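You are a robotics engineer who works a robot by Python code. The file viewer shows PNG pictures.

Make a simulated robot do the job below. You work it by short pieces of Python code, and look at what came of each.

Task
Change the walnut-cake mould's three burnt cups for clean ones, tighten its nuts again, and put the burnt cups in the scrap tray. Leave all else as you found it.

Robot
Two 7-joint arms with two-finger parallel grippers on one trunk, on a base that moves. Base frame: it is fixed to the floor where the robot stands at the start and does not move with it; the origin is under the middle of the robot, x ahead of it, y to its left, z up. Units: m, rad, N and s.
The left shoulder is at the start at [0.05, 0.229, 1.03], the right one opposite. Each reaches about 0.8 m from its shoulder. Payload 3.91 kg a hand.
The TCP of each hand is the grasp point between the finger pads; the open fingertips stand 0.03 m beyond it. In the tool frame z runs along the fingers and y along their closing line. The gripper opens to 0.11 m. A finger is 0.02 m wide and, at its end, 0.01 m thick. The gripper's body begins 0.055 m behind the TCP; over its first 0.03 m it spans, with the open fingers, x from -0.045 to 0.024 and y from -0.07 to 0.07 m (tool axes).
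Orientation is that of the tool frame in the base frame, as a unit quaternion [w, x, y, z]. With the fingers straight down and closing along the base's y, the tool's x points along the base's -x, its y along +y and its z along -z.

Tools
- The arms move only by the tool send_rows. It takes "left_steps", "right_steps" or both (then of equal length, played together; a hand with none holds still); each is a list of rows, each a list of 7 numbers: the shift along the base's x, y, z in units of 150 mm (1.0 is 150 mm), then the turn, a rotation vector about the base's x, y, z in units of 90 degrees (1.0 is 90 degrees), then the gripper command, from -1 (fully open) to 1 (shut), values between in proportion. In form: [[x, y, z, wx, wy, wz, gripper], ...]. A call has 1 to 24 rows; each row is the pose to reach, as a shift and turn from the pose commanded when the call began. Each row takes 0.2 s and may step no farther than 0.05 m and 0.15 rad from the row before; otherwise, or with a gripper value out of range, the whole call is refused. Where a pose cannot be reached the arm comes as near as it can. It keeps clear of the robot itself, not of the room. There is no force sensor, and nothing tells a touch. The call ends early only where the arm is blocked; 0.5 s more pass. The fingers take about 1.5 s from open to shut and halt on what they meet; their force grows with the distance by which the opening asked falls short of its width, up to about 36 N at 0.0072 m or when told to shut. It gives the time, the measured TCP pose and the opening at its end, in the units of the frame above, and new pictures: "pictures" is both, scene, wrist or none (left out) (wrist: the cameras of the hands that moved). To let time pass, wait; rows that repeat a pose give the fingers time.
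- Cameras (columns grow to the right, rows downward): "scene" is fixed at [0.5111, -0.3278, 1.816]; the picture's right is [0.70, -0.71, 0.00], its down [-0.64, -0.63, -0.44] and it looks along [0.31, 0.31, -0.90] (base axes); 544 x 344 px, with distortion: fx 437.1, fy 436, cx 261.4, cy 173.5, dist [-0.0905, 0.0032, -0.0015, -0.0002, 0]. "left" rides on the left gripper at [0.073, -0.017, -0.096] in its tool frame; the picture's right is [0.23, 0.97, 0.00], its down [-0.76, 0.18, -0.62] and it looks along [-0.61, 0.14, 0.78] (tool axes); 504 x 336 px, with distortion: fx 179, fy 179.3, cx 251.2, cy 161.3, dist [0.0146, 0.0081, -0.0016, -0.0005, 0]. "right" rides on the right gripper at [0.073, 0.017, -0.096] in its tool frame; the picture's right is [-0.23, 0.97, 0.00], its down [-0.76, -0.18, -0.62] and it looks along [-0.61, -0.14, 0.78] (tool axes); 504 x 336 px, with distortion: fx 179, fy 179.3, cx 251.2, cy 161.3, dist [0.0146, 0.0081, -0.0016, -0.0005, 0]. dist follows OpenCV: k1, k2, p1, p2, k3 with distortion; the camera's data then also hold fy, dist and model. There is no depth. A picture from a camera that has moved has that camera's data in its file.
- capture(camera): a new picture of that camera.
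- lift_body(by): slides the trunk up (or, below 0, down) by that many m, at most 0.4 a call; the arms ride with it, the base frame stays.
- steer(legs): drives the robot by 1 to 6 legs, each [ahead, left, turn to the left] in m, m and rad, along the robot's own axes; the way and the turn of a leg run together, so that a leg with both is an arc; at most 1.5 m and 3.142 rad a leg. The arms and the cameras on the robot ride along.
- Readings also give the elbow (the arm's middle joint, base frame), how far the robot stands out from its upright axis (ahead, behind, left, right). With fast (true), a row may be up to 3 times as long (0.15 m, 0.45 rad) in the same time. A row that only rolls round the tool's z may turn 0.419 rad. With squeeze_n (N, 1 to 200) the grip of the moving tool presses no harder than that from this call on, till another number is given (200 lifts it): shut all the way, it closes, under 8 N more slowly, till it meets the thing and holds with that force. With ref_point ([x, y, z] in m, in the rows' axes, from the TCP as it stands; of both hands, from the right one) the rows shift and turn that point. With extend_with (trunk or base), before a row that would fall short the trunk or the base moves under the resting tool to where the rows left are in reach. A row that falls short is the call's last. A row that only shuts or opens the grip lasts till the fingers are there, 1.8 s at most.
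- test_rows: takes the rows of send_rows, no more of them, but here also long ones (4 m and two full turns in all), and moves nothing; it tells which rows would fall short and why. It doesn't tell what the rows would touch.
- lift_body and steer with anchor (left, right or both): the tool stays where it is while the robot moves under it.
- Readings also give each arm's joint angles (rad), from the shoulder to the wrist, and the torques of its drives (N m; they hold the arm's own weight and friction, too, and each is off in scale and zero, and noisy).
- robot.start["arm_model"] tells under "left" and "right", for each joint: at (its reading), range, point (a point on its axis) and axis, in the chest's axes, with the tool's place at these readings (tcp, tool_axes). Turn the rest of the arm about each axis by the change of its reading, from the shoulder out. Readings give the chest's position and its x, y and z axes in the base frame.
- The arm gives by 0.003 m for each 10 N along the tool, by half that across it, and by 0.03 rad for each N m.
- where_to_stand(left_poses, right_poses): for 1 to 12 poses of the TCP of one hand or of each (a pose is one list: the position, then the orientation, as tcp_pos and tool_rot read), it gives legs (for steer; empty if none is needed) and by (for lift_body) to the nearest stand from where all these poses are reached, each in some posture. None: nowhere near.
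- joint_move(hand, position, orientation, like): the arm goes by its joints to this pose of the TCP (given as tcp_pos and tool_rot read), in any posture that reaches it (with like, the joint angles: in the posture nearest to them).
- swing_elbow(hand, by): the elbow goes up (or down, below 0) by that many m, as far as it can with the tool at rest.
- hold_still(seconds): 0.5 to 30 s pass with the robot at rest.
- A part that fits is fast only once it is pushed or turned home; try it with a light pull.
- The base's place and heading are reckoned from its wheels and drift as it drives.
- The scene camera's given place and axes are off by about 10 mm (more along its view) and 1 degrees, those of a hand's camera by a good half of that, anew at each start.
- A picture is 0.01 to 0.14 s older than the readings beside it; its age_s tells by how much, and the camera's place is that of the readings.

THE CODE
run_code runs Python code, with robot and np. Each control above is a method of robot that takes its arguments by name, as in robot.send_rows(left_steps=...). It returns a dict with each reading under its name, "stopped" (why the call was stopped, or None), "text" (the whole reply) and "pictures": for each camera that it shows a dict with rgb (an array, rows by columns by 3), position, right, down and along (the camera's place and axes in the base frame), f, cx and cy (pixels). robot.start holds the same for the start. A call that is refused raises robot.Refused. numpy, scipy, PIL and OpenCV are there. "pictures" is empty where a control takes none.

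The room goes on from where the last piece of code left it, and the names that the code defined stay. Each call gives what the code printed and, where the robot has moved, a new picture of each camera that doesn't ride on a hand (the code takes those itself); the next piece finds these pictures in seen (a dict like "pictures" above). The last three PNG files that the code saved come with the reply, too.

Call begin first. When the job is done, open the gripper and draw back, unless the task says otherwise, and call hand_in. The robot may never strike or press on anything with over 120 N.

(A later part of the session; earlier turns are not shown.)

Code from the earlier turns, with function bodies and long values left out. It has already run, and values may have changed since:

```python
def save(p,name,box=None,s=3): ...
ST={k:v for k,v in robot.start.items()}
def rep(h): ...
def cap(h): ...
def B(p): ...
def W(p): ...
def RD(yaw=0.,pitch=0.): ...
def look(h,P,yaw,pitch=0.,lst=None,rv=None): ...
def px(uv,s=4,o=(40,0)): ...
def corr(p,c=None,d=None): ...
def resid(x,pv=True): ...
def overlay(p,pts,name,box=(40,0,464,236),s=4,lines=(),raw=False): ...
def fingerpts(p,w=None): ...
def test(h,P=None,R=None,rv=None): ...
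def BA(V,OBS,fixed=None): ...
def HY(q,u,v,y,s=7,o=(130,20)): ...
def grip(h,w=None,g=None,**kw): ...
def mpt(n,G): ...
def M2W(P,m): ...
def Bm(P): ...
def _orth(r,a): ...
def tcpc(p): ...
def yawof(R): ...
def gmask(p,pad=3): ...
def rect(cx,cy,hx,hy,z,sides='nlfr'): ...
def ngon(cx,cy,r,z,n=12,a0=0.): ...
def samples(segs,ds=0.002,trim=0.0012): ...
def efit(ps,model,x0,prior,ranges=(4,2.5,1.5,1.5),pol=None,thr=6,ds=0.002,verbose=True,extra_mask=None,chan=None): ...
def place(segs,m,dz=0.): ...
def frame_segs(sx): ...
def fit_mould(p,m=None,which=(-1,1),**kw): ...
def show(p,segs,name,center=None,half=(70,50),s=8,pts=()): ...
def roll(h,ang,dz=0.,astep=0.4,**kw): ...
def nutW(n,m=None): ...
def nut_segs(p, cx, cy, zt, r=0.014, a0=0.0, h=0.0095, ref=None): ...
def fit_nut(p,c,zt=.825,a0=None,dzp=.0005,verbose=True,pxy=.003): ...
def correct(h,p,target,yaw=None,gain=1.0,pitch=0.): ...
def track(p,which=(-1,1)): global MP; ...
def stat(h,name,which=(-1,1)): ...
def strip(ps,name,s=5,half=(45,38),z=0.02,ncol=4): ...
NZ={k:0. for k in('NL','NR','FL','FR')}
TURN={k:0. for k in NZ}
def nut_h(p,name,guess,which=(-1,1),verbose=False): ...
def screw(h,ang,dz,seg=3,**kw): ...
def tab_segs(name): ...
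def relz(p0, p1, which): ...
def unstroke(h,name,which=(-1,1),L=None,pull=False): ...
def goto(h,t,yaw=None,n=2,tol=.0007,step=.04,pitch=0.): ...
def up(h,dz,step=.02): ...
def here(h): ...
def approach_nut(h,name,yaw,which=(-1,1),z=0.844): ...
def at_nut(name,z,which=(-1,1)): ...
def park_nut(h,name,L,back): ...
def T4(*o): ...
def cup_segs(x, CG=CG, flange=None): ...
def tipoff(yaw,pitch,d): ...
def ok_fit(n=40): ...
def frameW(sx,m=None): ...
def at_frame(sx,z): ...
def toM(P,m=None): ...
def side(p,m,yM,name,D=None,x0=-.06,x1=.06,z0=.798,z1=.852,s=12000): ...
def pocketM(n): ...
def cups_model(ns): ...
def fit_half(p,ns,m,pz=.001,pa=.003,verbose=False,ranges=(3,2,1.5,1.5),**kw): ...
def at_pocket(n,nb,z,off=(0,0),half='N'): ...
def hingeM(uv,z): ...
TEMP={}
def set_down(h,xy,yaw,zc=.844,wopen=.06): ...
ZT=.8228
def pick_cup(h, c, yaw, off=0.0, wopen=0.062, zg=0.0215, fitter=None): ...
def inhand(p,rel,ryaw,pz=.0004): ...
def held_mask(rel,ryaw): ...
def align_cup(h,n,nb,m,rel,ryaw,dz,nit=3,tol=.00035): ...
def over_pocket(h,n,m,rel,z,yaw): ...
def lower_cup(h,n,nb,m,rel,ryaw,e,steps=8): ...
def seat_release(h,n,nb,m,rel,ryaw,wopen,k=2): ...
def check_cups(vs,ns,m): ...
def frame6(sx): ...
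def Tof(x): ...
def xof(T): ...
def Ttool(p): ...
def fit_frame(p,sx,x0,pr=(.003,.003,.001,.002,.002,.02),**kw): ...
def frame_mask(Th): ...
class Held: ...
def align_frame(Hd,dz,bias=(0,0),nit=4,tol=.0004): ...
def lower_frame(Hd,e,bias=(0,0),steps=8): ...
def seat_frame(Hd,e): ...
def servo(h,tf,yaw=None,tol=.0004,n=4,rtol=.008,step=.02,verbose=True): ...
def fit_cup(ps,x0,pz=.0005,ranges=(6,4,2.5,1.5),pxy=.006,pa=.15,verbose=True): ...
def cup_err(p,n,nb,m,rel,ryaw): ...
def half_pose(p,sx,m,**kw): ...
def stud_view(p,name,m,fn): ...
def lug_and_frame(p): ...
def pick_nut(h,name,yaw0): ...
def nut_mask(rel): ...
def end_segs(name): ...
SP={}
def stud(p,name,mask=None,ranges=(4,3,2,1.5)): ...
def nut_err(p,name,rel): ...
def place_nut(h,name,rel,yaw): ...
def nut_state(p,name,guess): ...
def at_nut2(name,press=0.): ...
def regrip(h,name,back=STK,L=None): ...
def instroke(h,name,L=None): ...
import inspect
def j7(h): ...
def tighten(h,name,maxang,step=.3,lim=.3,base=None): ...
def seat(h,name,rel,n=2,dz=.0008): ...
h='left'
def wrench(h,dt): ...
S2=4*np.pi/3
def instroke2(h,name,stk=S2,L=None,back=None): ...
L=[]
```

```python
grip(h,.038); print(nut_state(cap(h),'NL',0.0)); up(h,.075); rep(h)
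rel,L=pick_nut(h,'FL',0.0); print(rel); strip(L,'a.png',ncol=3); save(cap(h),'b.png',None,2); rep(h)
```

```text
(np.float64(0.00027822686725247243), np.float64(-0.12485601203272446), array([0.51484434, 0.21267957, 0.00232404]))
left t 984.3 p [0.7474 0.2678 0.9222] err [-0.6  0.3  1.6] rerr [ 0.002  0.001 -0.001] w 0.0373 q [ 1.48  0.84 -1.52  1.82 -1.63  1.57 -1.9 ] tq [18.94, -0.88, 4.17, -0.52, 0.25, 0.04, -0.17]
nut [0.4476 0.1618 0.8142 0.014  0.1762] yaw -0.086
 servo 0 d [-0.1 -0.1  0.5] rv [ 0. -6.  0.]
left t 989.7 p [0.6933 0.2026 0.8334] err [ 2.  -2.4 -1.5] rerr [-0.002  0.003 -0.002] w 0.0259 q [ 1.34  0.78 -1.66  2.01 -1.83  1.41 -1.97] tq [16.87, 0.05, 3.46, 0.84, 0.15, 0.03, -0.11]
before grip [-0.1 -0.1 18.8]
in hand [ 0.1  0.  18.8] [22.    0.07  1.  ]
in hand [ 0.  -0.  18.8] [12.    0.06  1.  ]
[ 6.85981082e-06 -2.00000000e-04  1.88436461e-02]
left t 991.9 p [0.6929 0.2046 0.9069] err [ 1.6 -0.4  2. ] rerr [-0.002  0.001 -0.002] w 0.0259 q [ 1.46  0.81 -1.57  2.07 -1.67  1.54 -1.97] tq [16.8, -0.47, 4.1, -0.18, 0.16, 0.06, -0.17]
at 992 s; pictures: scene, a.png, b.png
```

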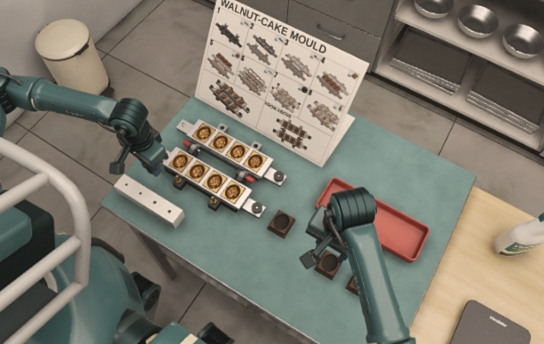

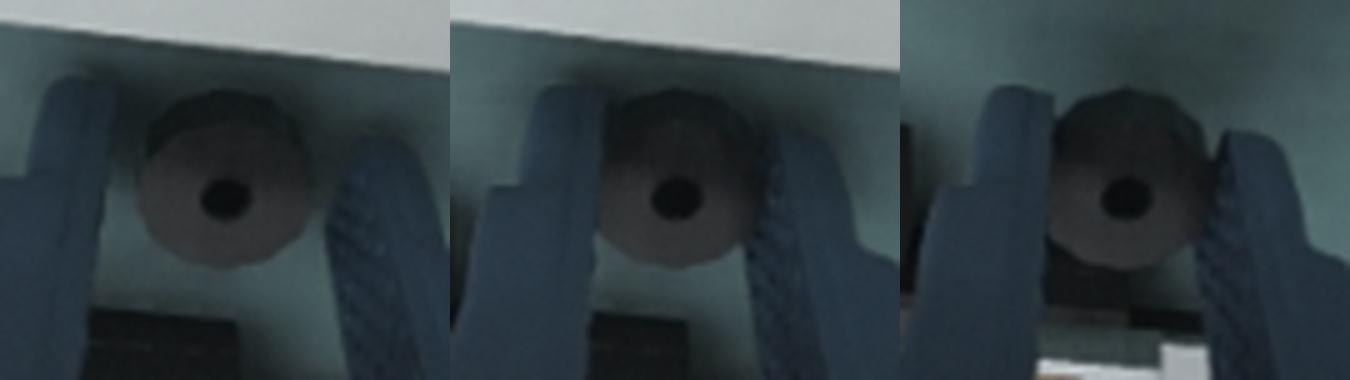

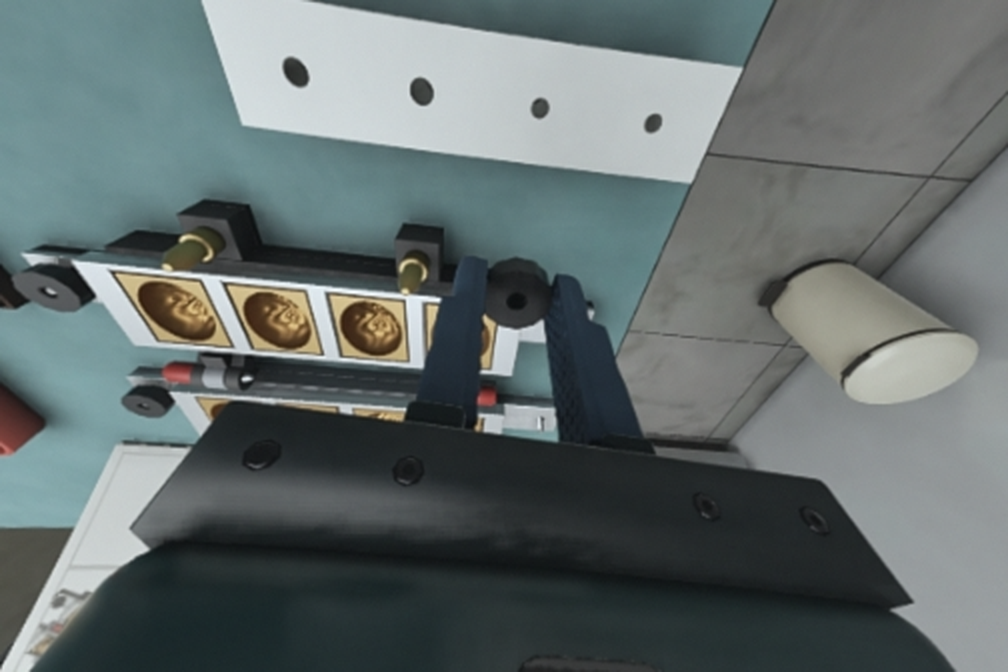

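```python
up(h,.02)
goto(h,[.615,.213,.925],yaw=.7,n=0,step=.03)
e,x,L=place_nut(h,'FL',rel,.7); rep(h); strip(L,'a.png',ncol=3); print(SP['FL'], W(tcpc(L[-1])[0]))
```

```text
align [-1.9 -1.9 27.2] tilt [6. 0.] [2.67e+02 1.20e-01 9.40e-01]
 align [-0.8 -0.9 19.1] tilt [ 7. -1.] [2.61e+02 1.50e-01 8.90e-01]
 align [-0.8 -0.9 19.1] tilt [ 7. -1.] [2.61e+02 1.50e-01 8.80e-01]
 align [-0.5  0.6 15.7] tilt [ 6. -0.] [2.56e+02 1.50e-01 8.70e-01]
 align [-0.9 -1.1 15.9] tilt [3. 0.] [2.58e+02 1.50e-01 8.70e-01]
 align [-0.4  0.7 15.4] tilt [6. 0.] [2.56e+02 1.50e-01 8.70e-01]
 align [ 0.1 -0.  16. ] tilt [ 6. -0.] [2.55e+02 1.60e-01 8.90e-01]
  free tq [23.91, -0.71, 3.82, -0.38, 0.09, 0.05, -0.11]
 lower cmd 12.5 [ 0.1 -0.  12.3] [22.7, -0.54, 3.93, -0.16, 0.03, -0.13, -0.15]
 lower cmd 9.0 [ 0.3 -0.   8.6] [21.68, -0.38, 3.55, -0.29, 0.18, 0.22, -0.15]
 lower cmd 5.5 [0.3 0.2 7. ] [20.75, -0.13, 3.25, -0.77, 0.11, 0.53, -0.13]
 lower cmd 4.0 [-0.1 -0.6  5.3] [20.59, 1.1, 3.5, -0.05, 0.15, 0.56, -0.14]
left t 1001.8 p [0.8494 0.2913 0.8512] err [ 3.1 -1.1  1. ] rerr [-0.001 -0.011  0.003] w 0.0251 q [ 1.39  0.58 -1.57  1.26 -1.68  1.42 -1.76] tq [20.59, 1.1, 3.5, -0.05, 0.15, 0.56, -0.14]
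[0.61914615 0.21395687 0.0275    ] [0.61879415 0.21403217 0.85050853]
at 1002 s; pictures: scene, a.png
```

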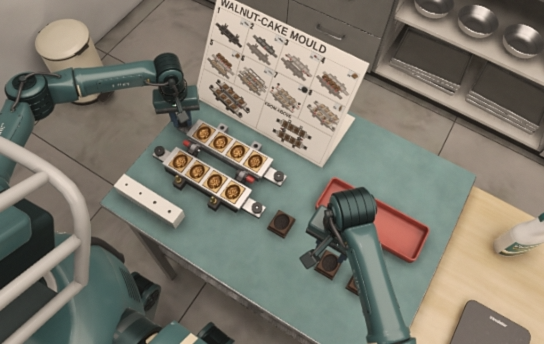

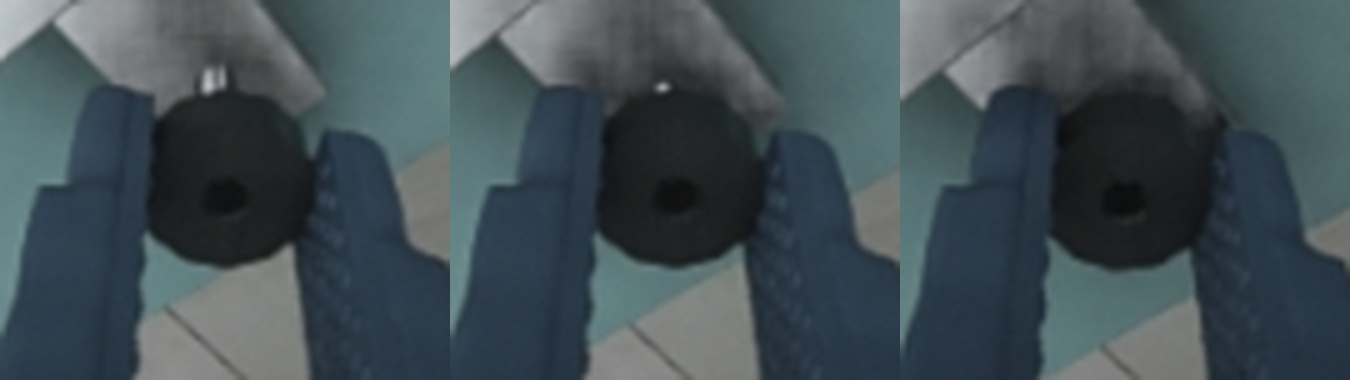

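```python
e=seat(h,'FL',rel,n=2); rep(h)
assert e[2]<.0056
roll(h,-.8,astep=.2,quiet=True); TURN['FL']=.8; NZ['FL']=.005-.00016; rep(h); p=cap(h); print((nut_err(p,'FL',rel)[0]*1000).round(1))
up(h,.0015); L=[p]; S3=7*np.pi/6
instroke2(h,'FL',stk=S3,L=L); instroke2(h,'FL',stk=S3,L=L); L.append(cap(h)); strip(L,'a.png',ncol=4)
```

```text
press [ 0.1 -0.9  4. ] [21.02, 0.41, 2.96, 0.18, 0.44, 0.66, -0.06]
 press [ 0.1 -0.9  4. ] [19.11, -0.02, 2.82, 0.08, 0.39, 0.64, -0.14]
left t 1002.4 p [0.8482 0.2915 0.8504] err [ 1.9 -0.9  1.8] rerr [-0.002 -0.009  0.005] w 0.0251 q [ 1.39  0.58 -1.57  1.26 -1.68  1.42 -1.76] tq [19.11, -0.02, 2.82, 0.08, 0.39, 0.64, -0.14]
left t 1003.6 p [0.8483 0.2917 0.849 ] err [ 2.  -0.7  0.4] rerr [-0.006 -0.006 -0.001] w 0.0251 q [ 1.4   0.58 -1.59  1.25 -1.67  1.42 -2.57] tq [21.22, -0.48, 2.68, -0.08, 0.04, 0.18, -0.17]
[ 0.4 -0.9  3.9]
FL turns 0.13 expect 4.8 rise 5.2 / 4.6 ang 0.6 stud [0.6209 0.2162 0.0018]
   d [ 0.2  0.1 -0.1] w 0.0267 [22.63, -0.48, 3.54, 0.3, 0.05, 0.06, -0.14]
   end [23.94, 0.46, 3.26, -0.63, -0.57, 0.01, -0.16] 0.0267 q7 -2.573
FL turns 0.71 expect 4.1 rise 4.2 / 4.1 ang 0.2 stud [0.6194 0.2141 0.001 ]
   d [0.5 0.  0.1] w 0.0266 [22.49, 0.01, 3.56, 0.32, -0.01, 0.03, -0.16]
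   end [22.98, 0.71, 2.67, -0.95, -0.04, 0.63, -0.21] 0.0266 q7 -2.567
at 1019 s; pictures: scene, a.png
```

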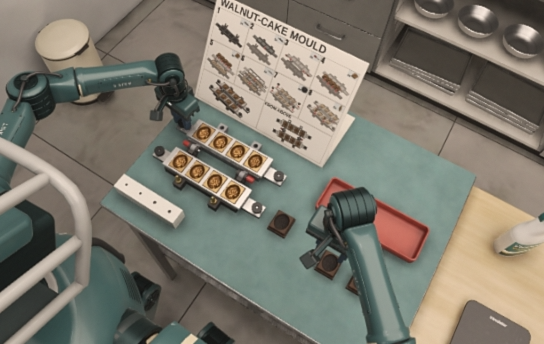

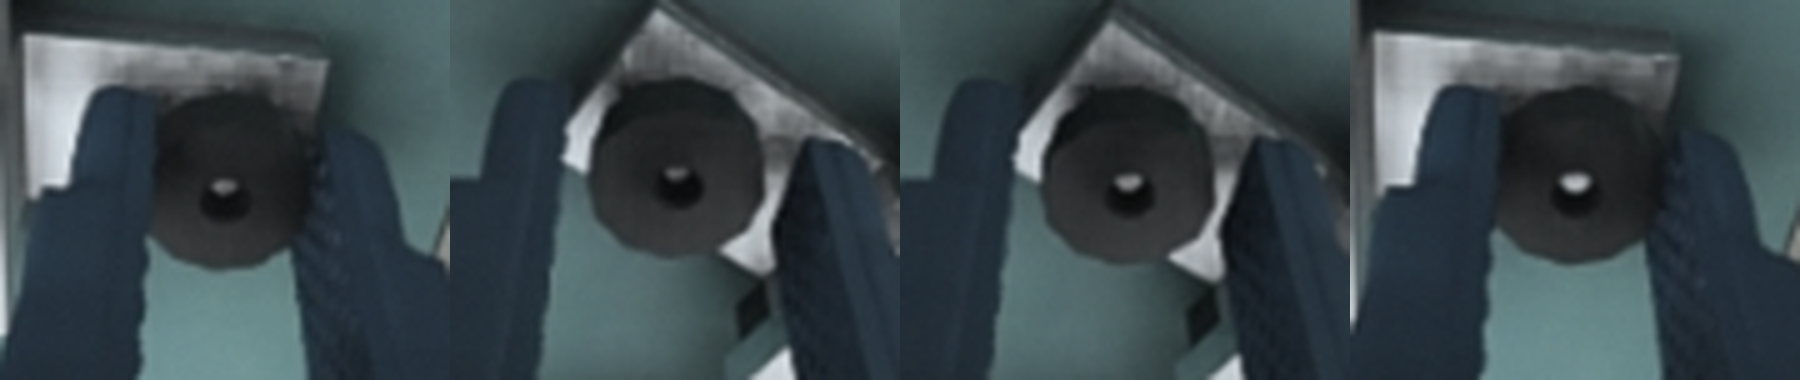

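```python
L=[]
for i in range(4): instroke2(h,'FL',stk=S3,L=L)
strip(L,'a.png',ncol=4); print(TURN['FL'])
```

```text
FL turns 1.29 expect 3.4 rise 3.9 / 2.6 ang 1.1 stud [0.6194 0.2154 0.0007]
   d [ 0.4 -0.3 -0.1] w 0.0253 [21.9, 1.09, 3.23, 0.08, -0.05, 0.25, -0.16]
   end [22.91, 1.82, 3.04, -1.0, -0.39, 0.51, -0.15] 0.0252 q7 -2.58
FL turns 1.88 expect 2.7 rise 3.4 / 1.9 ang 0.8 stud [0.621  0.2147 0.0022]
   d [-0.5  0.5  0.2] w 0.0266 [22.74, -0.7, 3.67, 0.1, 0.08, -0.08, -0.12]
   end [24.34, 1.41, 3.59, -1.05, -0.76, -0.2, -0.12] 0.0266 q7 -2.578
FL turns 2.46 expect 1.9 rise 2.6 / 1.3 ang 0.6 stud [0.6199 0.2143 0.0011]
   d [-0.4 -0.5  0.3] w 0.0268 [22.16, 0.17, 3.55, -0.15, 0.06, 0.06, -0.07]
   end [24.85, 0.47, 4.51, -0.8, -0.28, -0.53, -0.18] 0.0268 q7 -2.58
FL turns 3.04 expect 1.2 rise 2.0 / 1.9 ang 29.8 stud [0.6202 0.2141 0.0031]
   d [-0.2  0.2 -0.1] w 0.0253 [22.85, -0.44, 3.62, -0.11, 0.06, 0.01, -0.14]
   end [24.51, 0.73, 3.77, -0.7, -0.57, -0.4, -0.09] 0.0252 q7 -2.581
22.79114857512855
at 1049 s; pictures: scene, a.png
```

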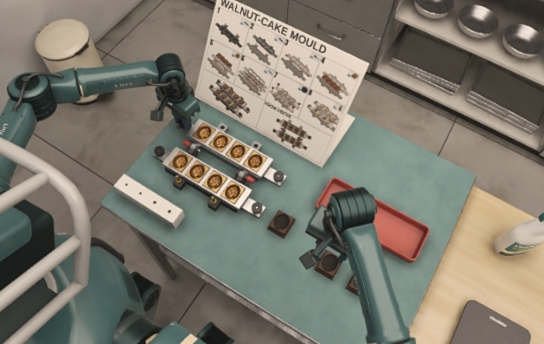

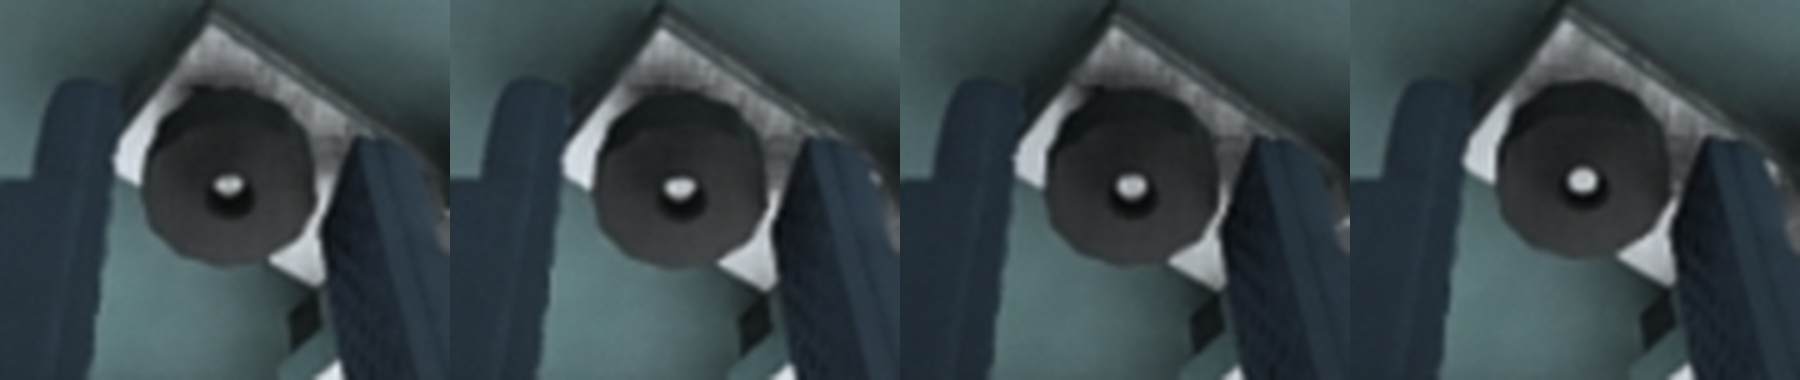

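```python
L=[]; regrip(h,'FL',back=S3,L=L)
print(tighten(h,'FL',3.9,step=.26,lim=.37)); rep(h); L.append(cap(h)); strip(L,'a.png',ncol=2); print(TURN['FL'])
```

```text
FL turns 3.63 expect 0.5 rise 1.6 / 0.2 ang 1.3 stud [0.6218 0.2153 0.0011]
   d [ 0.3 -0.2  0.4] w 0.0268 [22.5, 0.21, 3.32, -0.24, -0.34, -0.07, -0.11]
[(0.26, 0.05, 0.827, 0.0267), (0.52, 0.01, 0.574, 0.0267), (0.78, 0.09, 0.312, 0.0267), (1.04, 0.05, 0.054, 0.0267), (1.3, 0.08, -0.208, 0.0267), (1.56, 0.07, -0.469, 0.0267), (1.82, 0.05, -0.73, 0.0267), (2.08, 0.1, -0.986, 0.0267), (2.34, 0.17, -1.244, 0.0267), (2.6, 0.16, -1.506, 0.0267), (2.86, 0.16, -1.766, 0.0267), (3.12, 0.21, -2.026, 0.0267), (3.38, 0.24, -2.285, 0.0267), (3.64, 0.25, -2.541, 0.0267), (3.9, 0.29, -2.803, 0.0267)]
(3.8999999999999986, 0.29)
left t 1062.7 p [0.852  0.2932 0.8454] err [ 2.6 -0.3 -0.4] rerr [ 0.    -0.005  0.007] w 0.0267 q [ 1.41  0.57 -1.6   1.24 -1.66  1.41 -2.8 ] tq [22.76, 0.32, 3.18, -0.35, -0.08, 0.46, -0.41]
26.691148575128572
at 1063 s; pictures: scene, a.png
```

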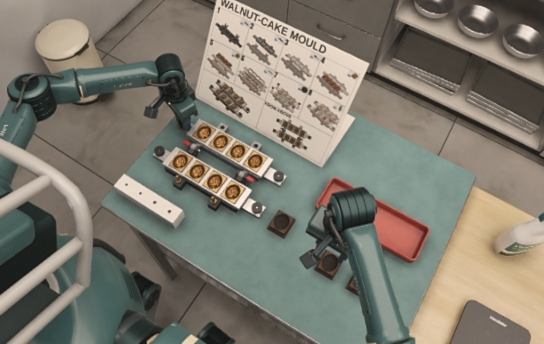

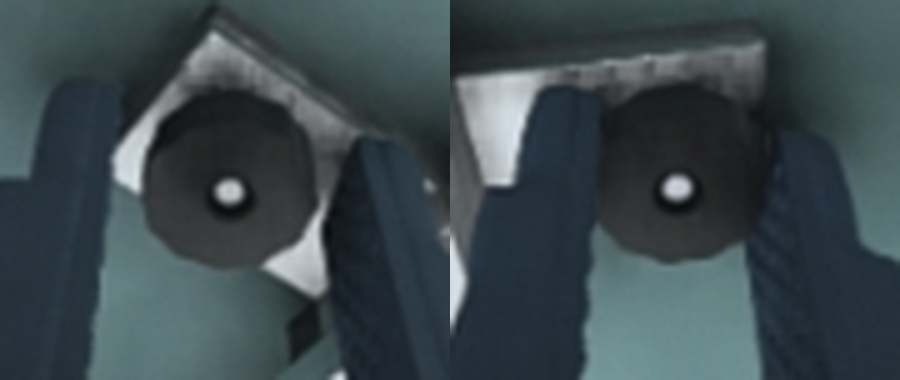

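```python
L=[]; regrip(h,'FL',back=np.pi/2,L=L)
print(tighten(h,'FL',.5,step=.125,lim=.37))
log=[]
for i in range(3):
    roll(h,.1,quiet=True); TURN['FL']-=.1; log.append(round(j7(h)+.12,2))
print('loosening torque',log)
print(tighten(h,'FL',.375,step=.125,lim=.45)); rep(h); L.append(cap(h)); strip(L,'a.png',ncol=2); print(TURN['FL'])
```

```text
FL turns 4.25 expect -0.3 rise 1.1 / -1.2 ang 16.5 stud [0.622  0.2149 0.0014]
   d [-0.6  0.3  0.3] w 0.0266 [23.57, -0.01, 3.95, -0.43, -0.01, -0.28, -0.13]
[(0.12, 0.38, -1.354, 0.0266)]
(0.125, 0.38)
loosening torque [0.07, -0.12, 0.33]
[(0.12, 0.37, -1.176, 0.0251), (0.25, 0.04, -1.307, 0.0251), (0.38, 0.37, -1.424, 0.0251)]
(0.375, 0.37)
left t 1071.4 p [0.8511 0.2932 0.8466] err [ 1.  -0.6 -0.2] rerr [0.005 0.    0.012] w 0.0251 q [ 1.38  0.57 -1.56  1.24 -1.69  1.43 -1.42] tq [26.61, 0.76, 4.64, 0.11, -0.07, 0.53, -0.49]
26.891148575128568
at 1071 s; pictures: scene, a.png
```

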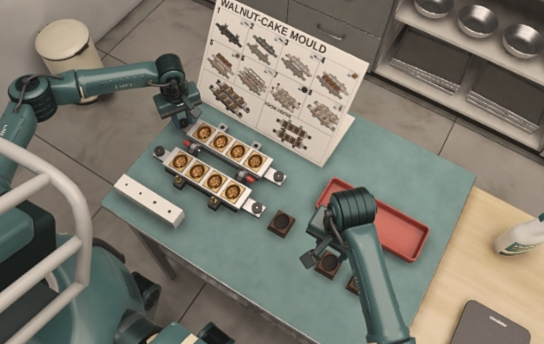

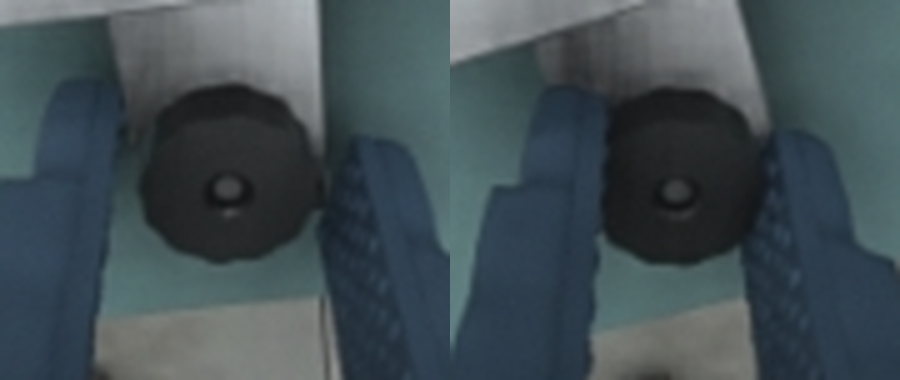

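```python
L=[]; regrip(h,'FL',back=0.2,L=L)
print(tighten(h,'FL',.24,step=.08,lim=.45)); rep(h); L.append(cap(h))
grip(h,.038); p=cap(h); z,a,s=nut_state(p,'FL',0.); print(z,np.degrees(a)%30,s); L.append(p); strip(L,'a.png',ncol=3)
```

```text
FL turns 4.28 expect -0.4 rise -0.5 / -0.9 ang 22.7 stud [0.622  0.2145 0.0014]
   d [-0.1 -0.   0.1] w 0.0262 [21.85, -0.51, 3.6, -0.13, 0.15, 0.16, -0.12]
[(0.08, 0.04, -1.326, 0.0257), (0.16, 0.21, -1.403, 0.0252), (0.24, 0.44, -1.466, 0.0251)]
(0.24, 0.44000000000000006)
left t 1075.5 p [0.852  0.2932 0.8455] err [ 1.9 -0.6 -1.3] rerr [-0.    -0.004  0.017] w 0.0251 q [ 1.38  0.58 -1.56  1.24 -1.69  1.43 -1.47] tq [23.36, -0.8, 3.83, 0.8, 0.47, 0.33, -0.56]
-0.0006168655988344736 22.257270724191493 [0.62338084 0.21428533 0.00133093]
at 1076 s; pictures: scene, a.png
```

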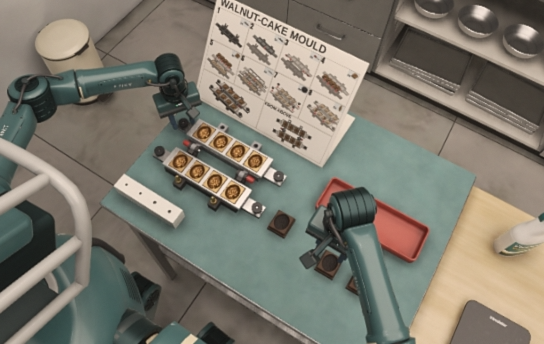

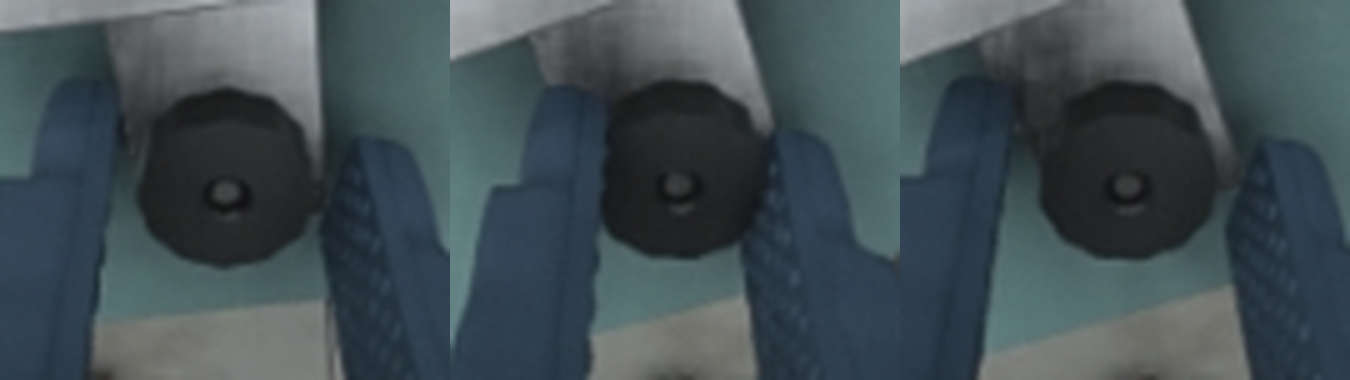

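```python
up(h,.08); 
p=goto(h,[.53,.10,.98],yaw=0.1,n=0); save(p,'a.png',None,2.5)
goto(h,[.45,.40,1.0],yaw=0.0,n=0); grip(h,g=-1.0); rep(h)
h='right'; p=goto(h,[.52,-.30,.97],yaw=0.,n=0); save(p,'b.png',None,2.5); rep(h)
print(ZT)
```

```text
left t 1082.8 p [0.6405 0.431  1.    ] err [ 0.2 -5.6 -0.4] rerr [ 0.001 -0.004 -0.   ] w 0.1098 q [ 1.56  1.39 -1.37  1.94 -1.5   1.75 -2.59] tq [11.74, -0.63, 3.84, -0.5, 0.12, -0.04, -0.13]
right t 1083.8 p [ 0.8642 -0.2295  0.9711] err [-1.2  1.6 -1.3] rerr [-0.001  0.     0.001] w 0.0382 q [ 1.49  1.03 -1.36  1.78 -1.59  1.71 -2.4 ] tq [10.38, 0.05, 5.72, 0.26, 0.07, 0.25, -0.04]
0.8228
at 1084 s; pictures: scene, a.png, b.png
```

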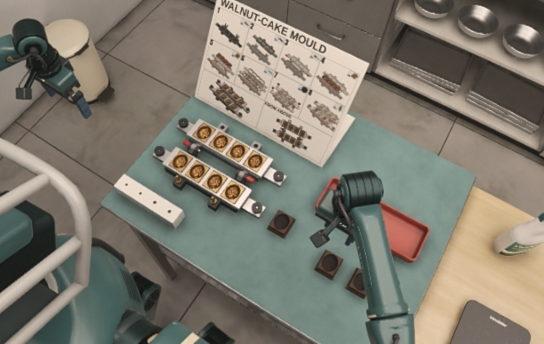

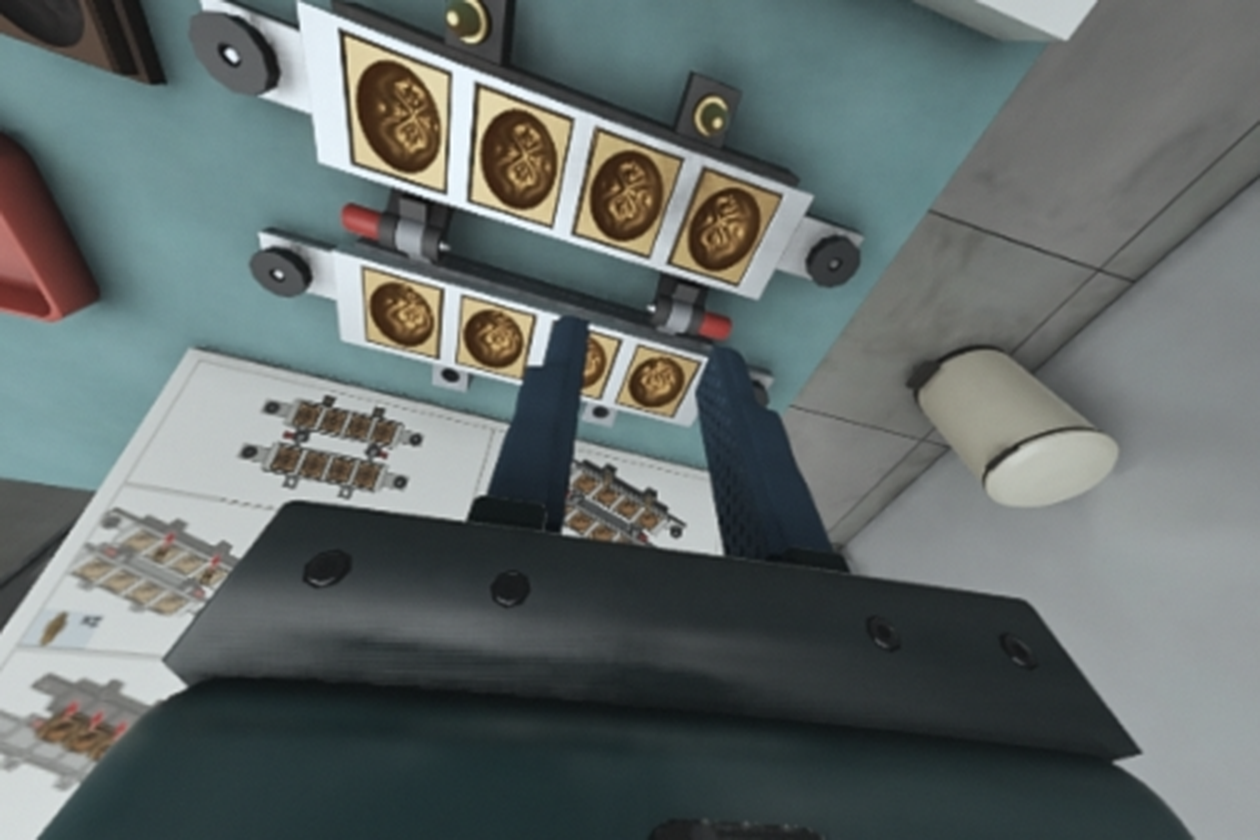

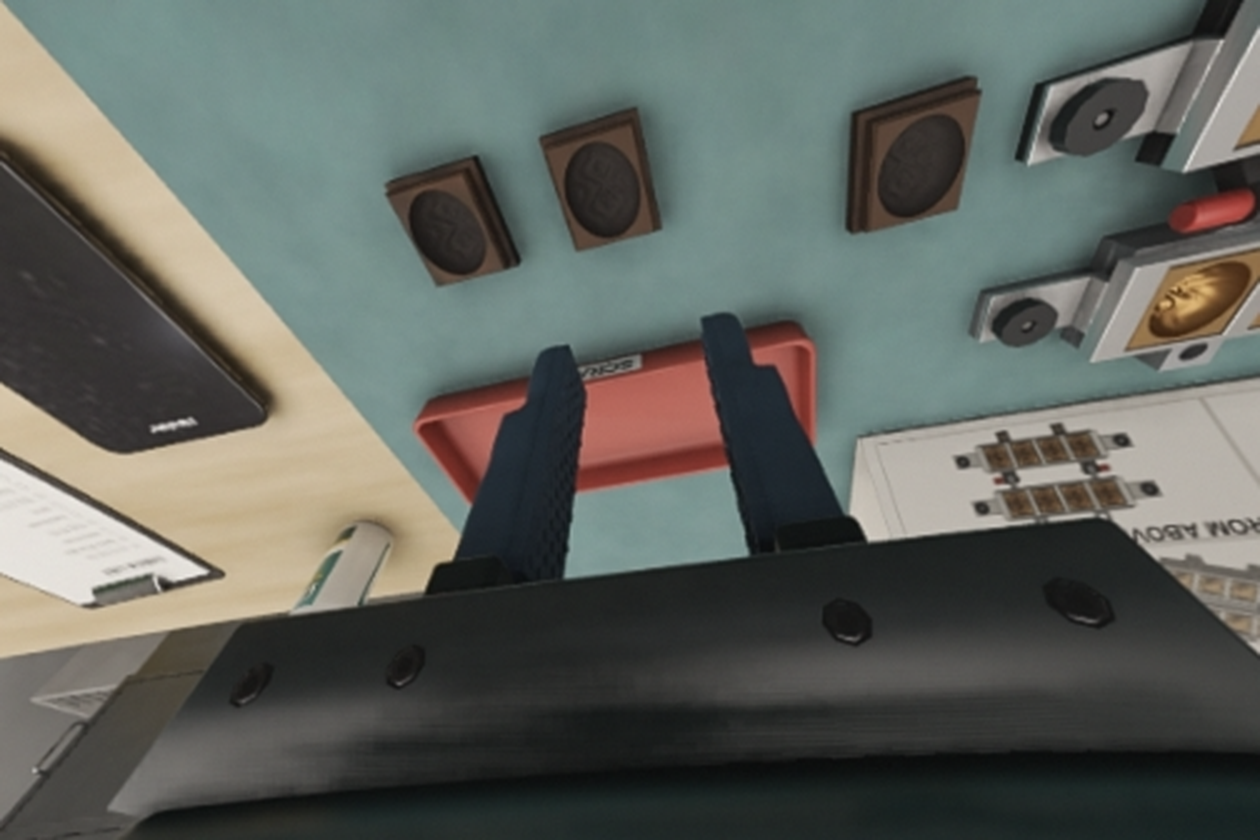

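```python
def fit_burnt(p,c,ranges=(5,3,2,1.5)):
    return efit(p,cup_segs,[c[0],c[1],c[2],ZT],[.004,.004,.1,.0005],pol=[1]*4+[-1]*24,ds=.002,ranges=ranges,verbose=False,chan=(1.5,-.5,-1.0),thr=2)
BC={}; segs=[]
for k in TEMP:
    c=fit_burnt(p,[TEMP[k][0][0],TEMP[k][0][1],0.]); BC[k]=c; print(k,c.round(4),np.round(efit.q,2)); segs+=list(cup_segs(c))
segs+=list(rect(.6525,-.342,.0475,.132,.827))
show(p,segs,'a.png')
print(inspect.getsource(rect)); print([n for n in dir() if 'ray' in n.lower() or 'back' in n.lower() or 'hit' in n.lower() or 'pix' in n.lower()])
for y in(-.26,-.34,-.42):
    print(y); test(h,B([.652,y,.848]),RD(0)); 
```

```text
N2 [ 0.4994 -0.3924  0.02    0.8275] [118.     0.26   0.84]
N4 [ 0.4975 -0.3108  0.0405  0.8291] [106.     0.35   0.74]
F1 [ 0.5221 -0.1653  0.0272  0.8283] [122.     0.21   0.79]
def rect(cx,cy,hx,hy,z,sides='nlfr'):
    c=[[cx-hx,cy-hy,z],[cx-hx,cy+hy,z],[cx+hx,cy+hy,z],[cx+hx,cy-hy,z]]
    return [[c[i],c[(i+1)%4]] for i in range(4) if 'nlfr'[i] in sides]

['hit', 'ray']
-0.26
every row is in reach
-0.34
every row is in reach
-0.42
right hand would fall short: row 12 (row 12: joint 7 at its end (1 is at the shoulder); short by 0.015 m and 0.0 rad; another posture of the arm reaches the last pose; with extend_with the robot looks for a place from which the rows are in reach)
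at 1084 s; pictures: scene, a.png
```

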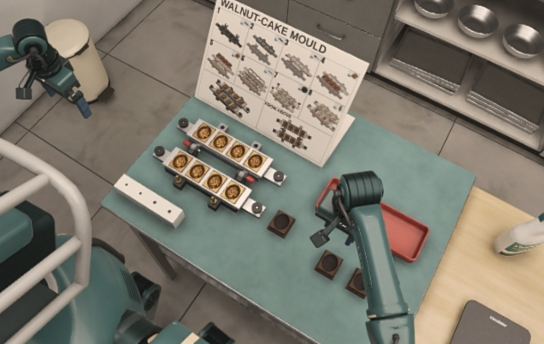

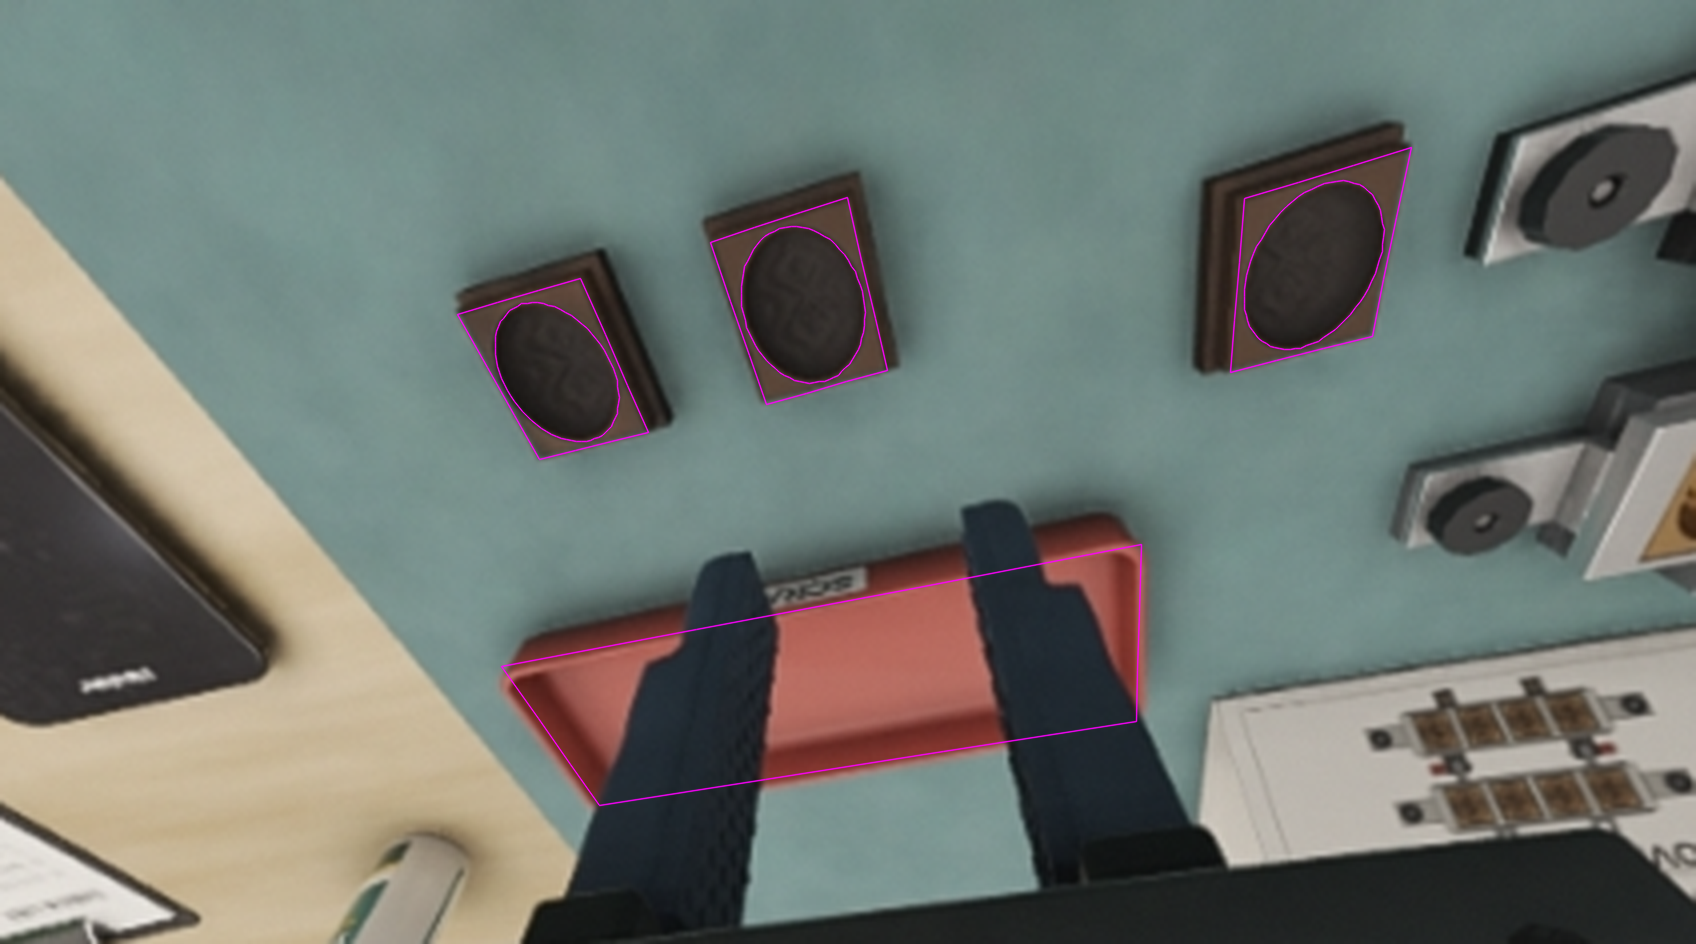

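```python
def fit_burnt(p,c,ranges=(4,3,2,1.5)):
    f=efit(p,lambda x:cup_segs([x[0],x[1],x[2],ZT]),[c[0],c[1],c[2]],[.004,.004,.1],pol=[0]*4+[-1]*24,ds=.002,ranges=ranges,verbose=False,thr=2)
    return np.r_[f,ZT]
def over_burnt(k):
    c=np.array([TEMP[k][0][0],TEMP[k][0][1],.025,ZT])
    grip(h,.062)
    p=goto(h,[c[0],c[1],.91],yaw=c[2],n=0,step=.03); c=fit_burnt(p,c); print(c.round(4),np.round(efit.q,2))
    assert np.linalg.norm(c[:2]-TEMP[k][0][:2])<.006
    p=goto(h,[c[0],c[1],.862],yaw=c[2],n=1,step=.015); c=fit_burnt(p,c); print(c.round(4),np.round(efit.q,2),here(h))
    return c,p
c,p=over_burnt('N2'); show(p,cup_segs(c),'a.png',center=c[[0,1,3]],half=(90,70),s=6)
```

```text
[ 0.5005 -0.3948  0.0217  0.8228] [122.     0.15   0.98]
[ 0.5014 -0.3946  0.0193  0.8228] [122.     0.28   0.7 ] (array([ 0.50012036, -0.39346162,  0.86234559]), np.float64(0.027878587452895443))
at 1087 s; pictures: scene, a.png
```

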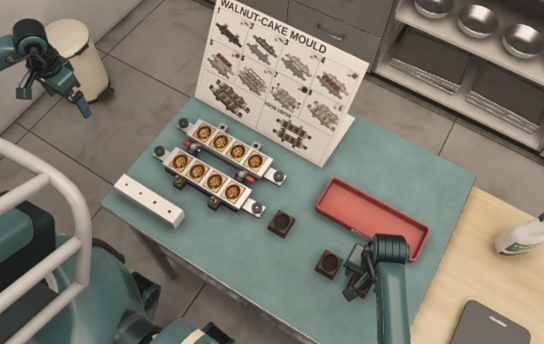

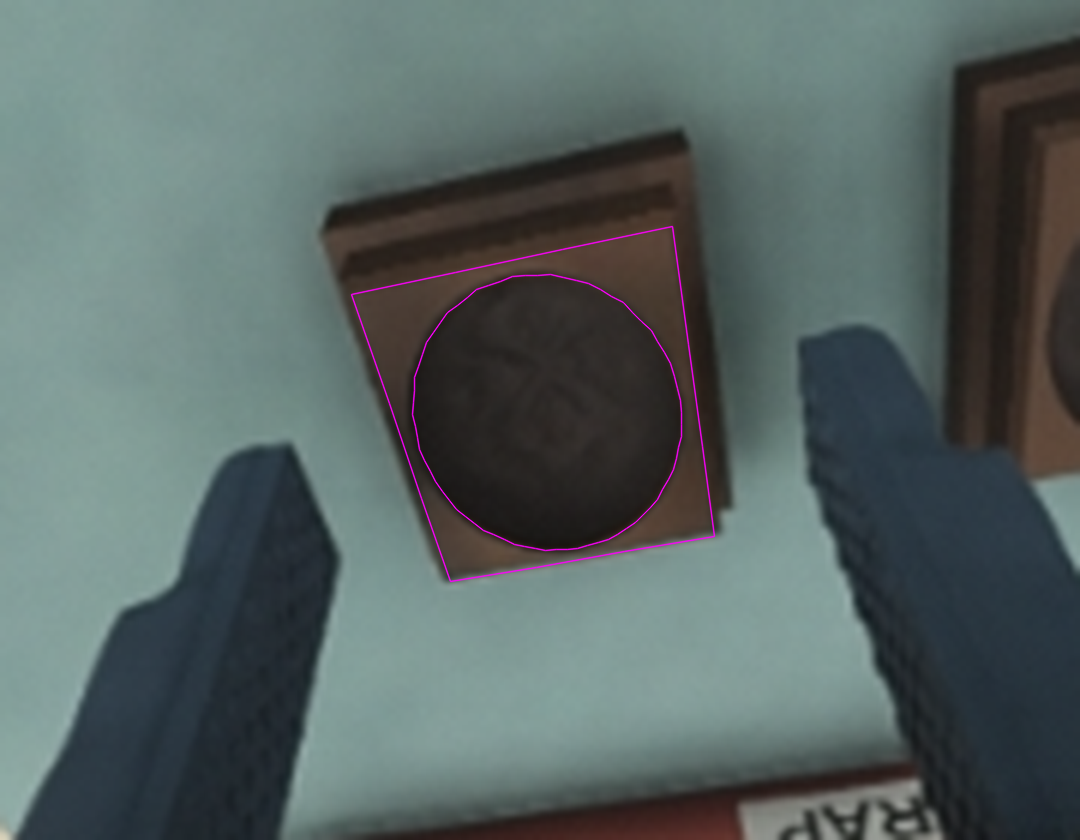

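```python
def take(c):
    goto(h,[c[0],c[1],.8445],yaw=c[2],n=1,step=.006); z=here(h)[0][2]
    grip(h,g=1.0); rep(h); assert .040<ST[h+'_width']<.050
    up(h,.02,step=.006); up(h,.06); assert .040<ST[h+'_width']<.050
    return z
zg=take(c); print(zg); p1=cap(h)
roll(h,-np.pi,astep=.25,quiet=True)
p=goto(h,[.651,-.412,.925],yaw=-np.pi,n=0,step=.025); rep(h)
show(p,rect(.6525,-.342,.0475,.132,.827),'a.png')
```

```text
right t 1090.0 p [ 0.8696 -0.3273  0.8459] err [0.3 0.  0.7] rerr [ 0.002  0.    -0.002] w 0.0424 q [ 1.23  1.22 -1.44  1.69 -1.71  1.4  -2.68] tq [8.22, 1.66, 5.1, 0.87, 0.32, 0.24, -0.08]
0.8462930072508102
right t 1097.8 p [ 1.0191 -0.3106  0.9264] err [ 1.   1.8 -0.2] rerr [ 0.001 -0.     0.   ] w 0.0424 q [ 1.47  0.76 -1.4   0.88 -1.69  1.59  0.12] tq [14.67, -0.02, 4.34, 0.93, 0.07, 0.23, -0.02]
at 1098 s; pictures: scene, a.png
```

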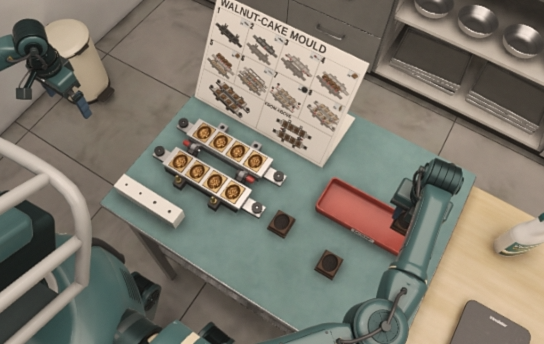

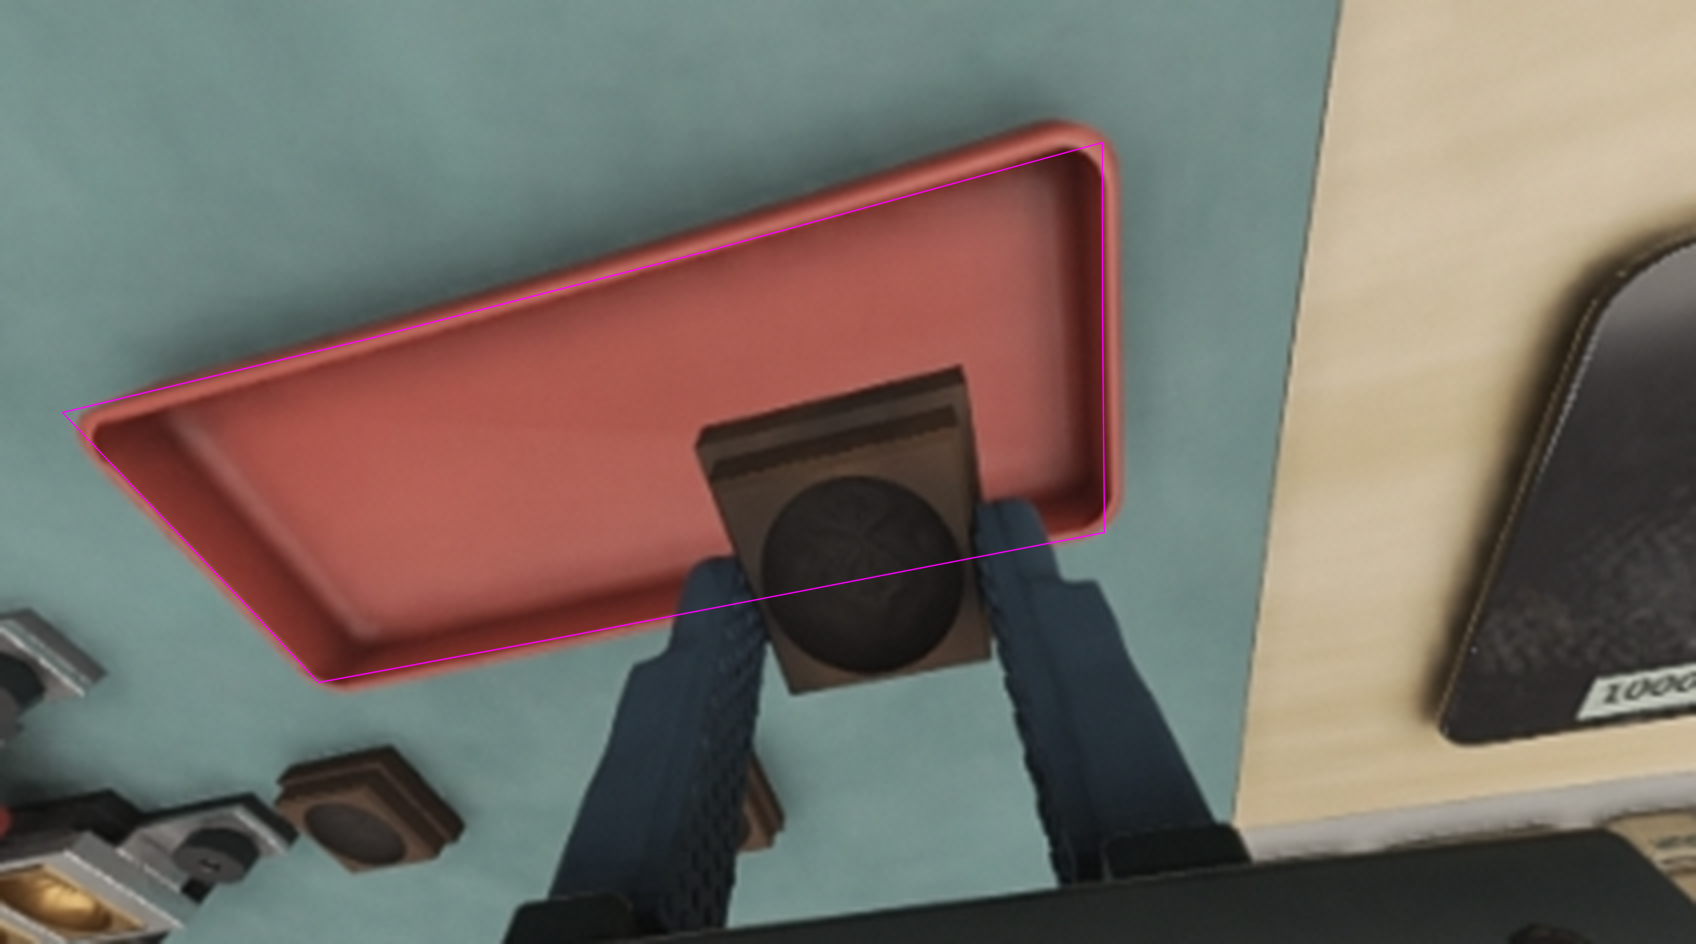

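```python
def put(xy,yaw,zg):
    goto(h,[xy[0],xy[1],zg+.03],yaw=yaw,n=0,step=.015)
    goto(h,[xy[0],xy[1],zg+.012],yaw=yaw,n=0,step=.006); up(h,-.003,step=.003); t0=np.array(ST[h+'_joint torques']); z=here(h)[0][2]
    while z>zg-.0005:
        up(h,-.0015,step=.002); z-=.0015; F=wrench(h,np.array(ST[h+'_joint torques'])-t0); zz=here(h)[0][2]
        print(' cmd %.1f at %.1f'%((z-zg)*1000,(zz-zg)*1000),F.round(1))
        if F[2]>3.0: break
    p1=cap(h); grip(h,.054); p2=cap(h); up(h,.02,step=.008); up(h,.055); p3=cap(h)
    return [p1,p2,p3]
L=put((.652,-.413),-np.pi,zg); strip(L[:2],'a.png',ncol=2,half=(80,65),s=4); save(L[2],'b.png',None,2)
```

```text
cmd 6.2 at 6.1 [-0.3 -0.7 -0.2]
 cmd 4.7 at 4.7 [-0.3 -0.4 -0.2]
 cmd 3.2 at 3.2 [ 0.5 -0.9 -0.8]
 cmd 1.7 at 3.1 [-0.8 -1.   5.3]
at 1106 s; pictures: scene, a.png, b.png
```

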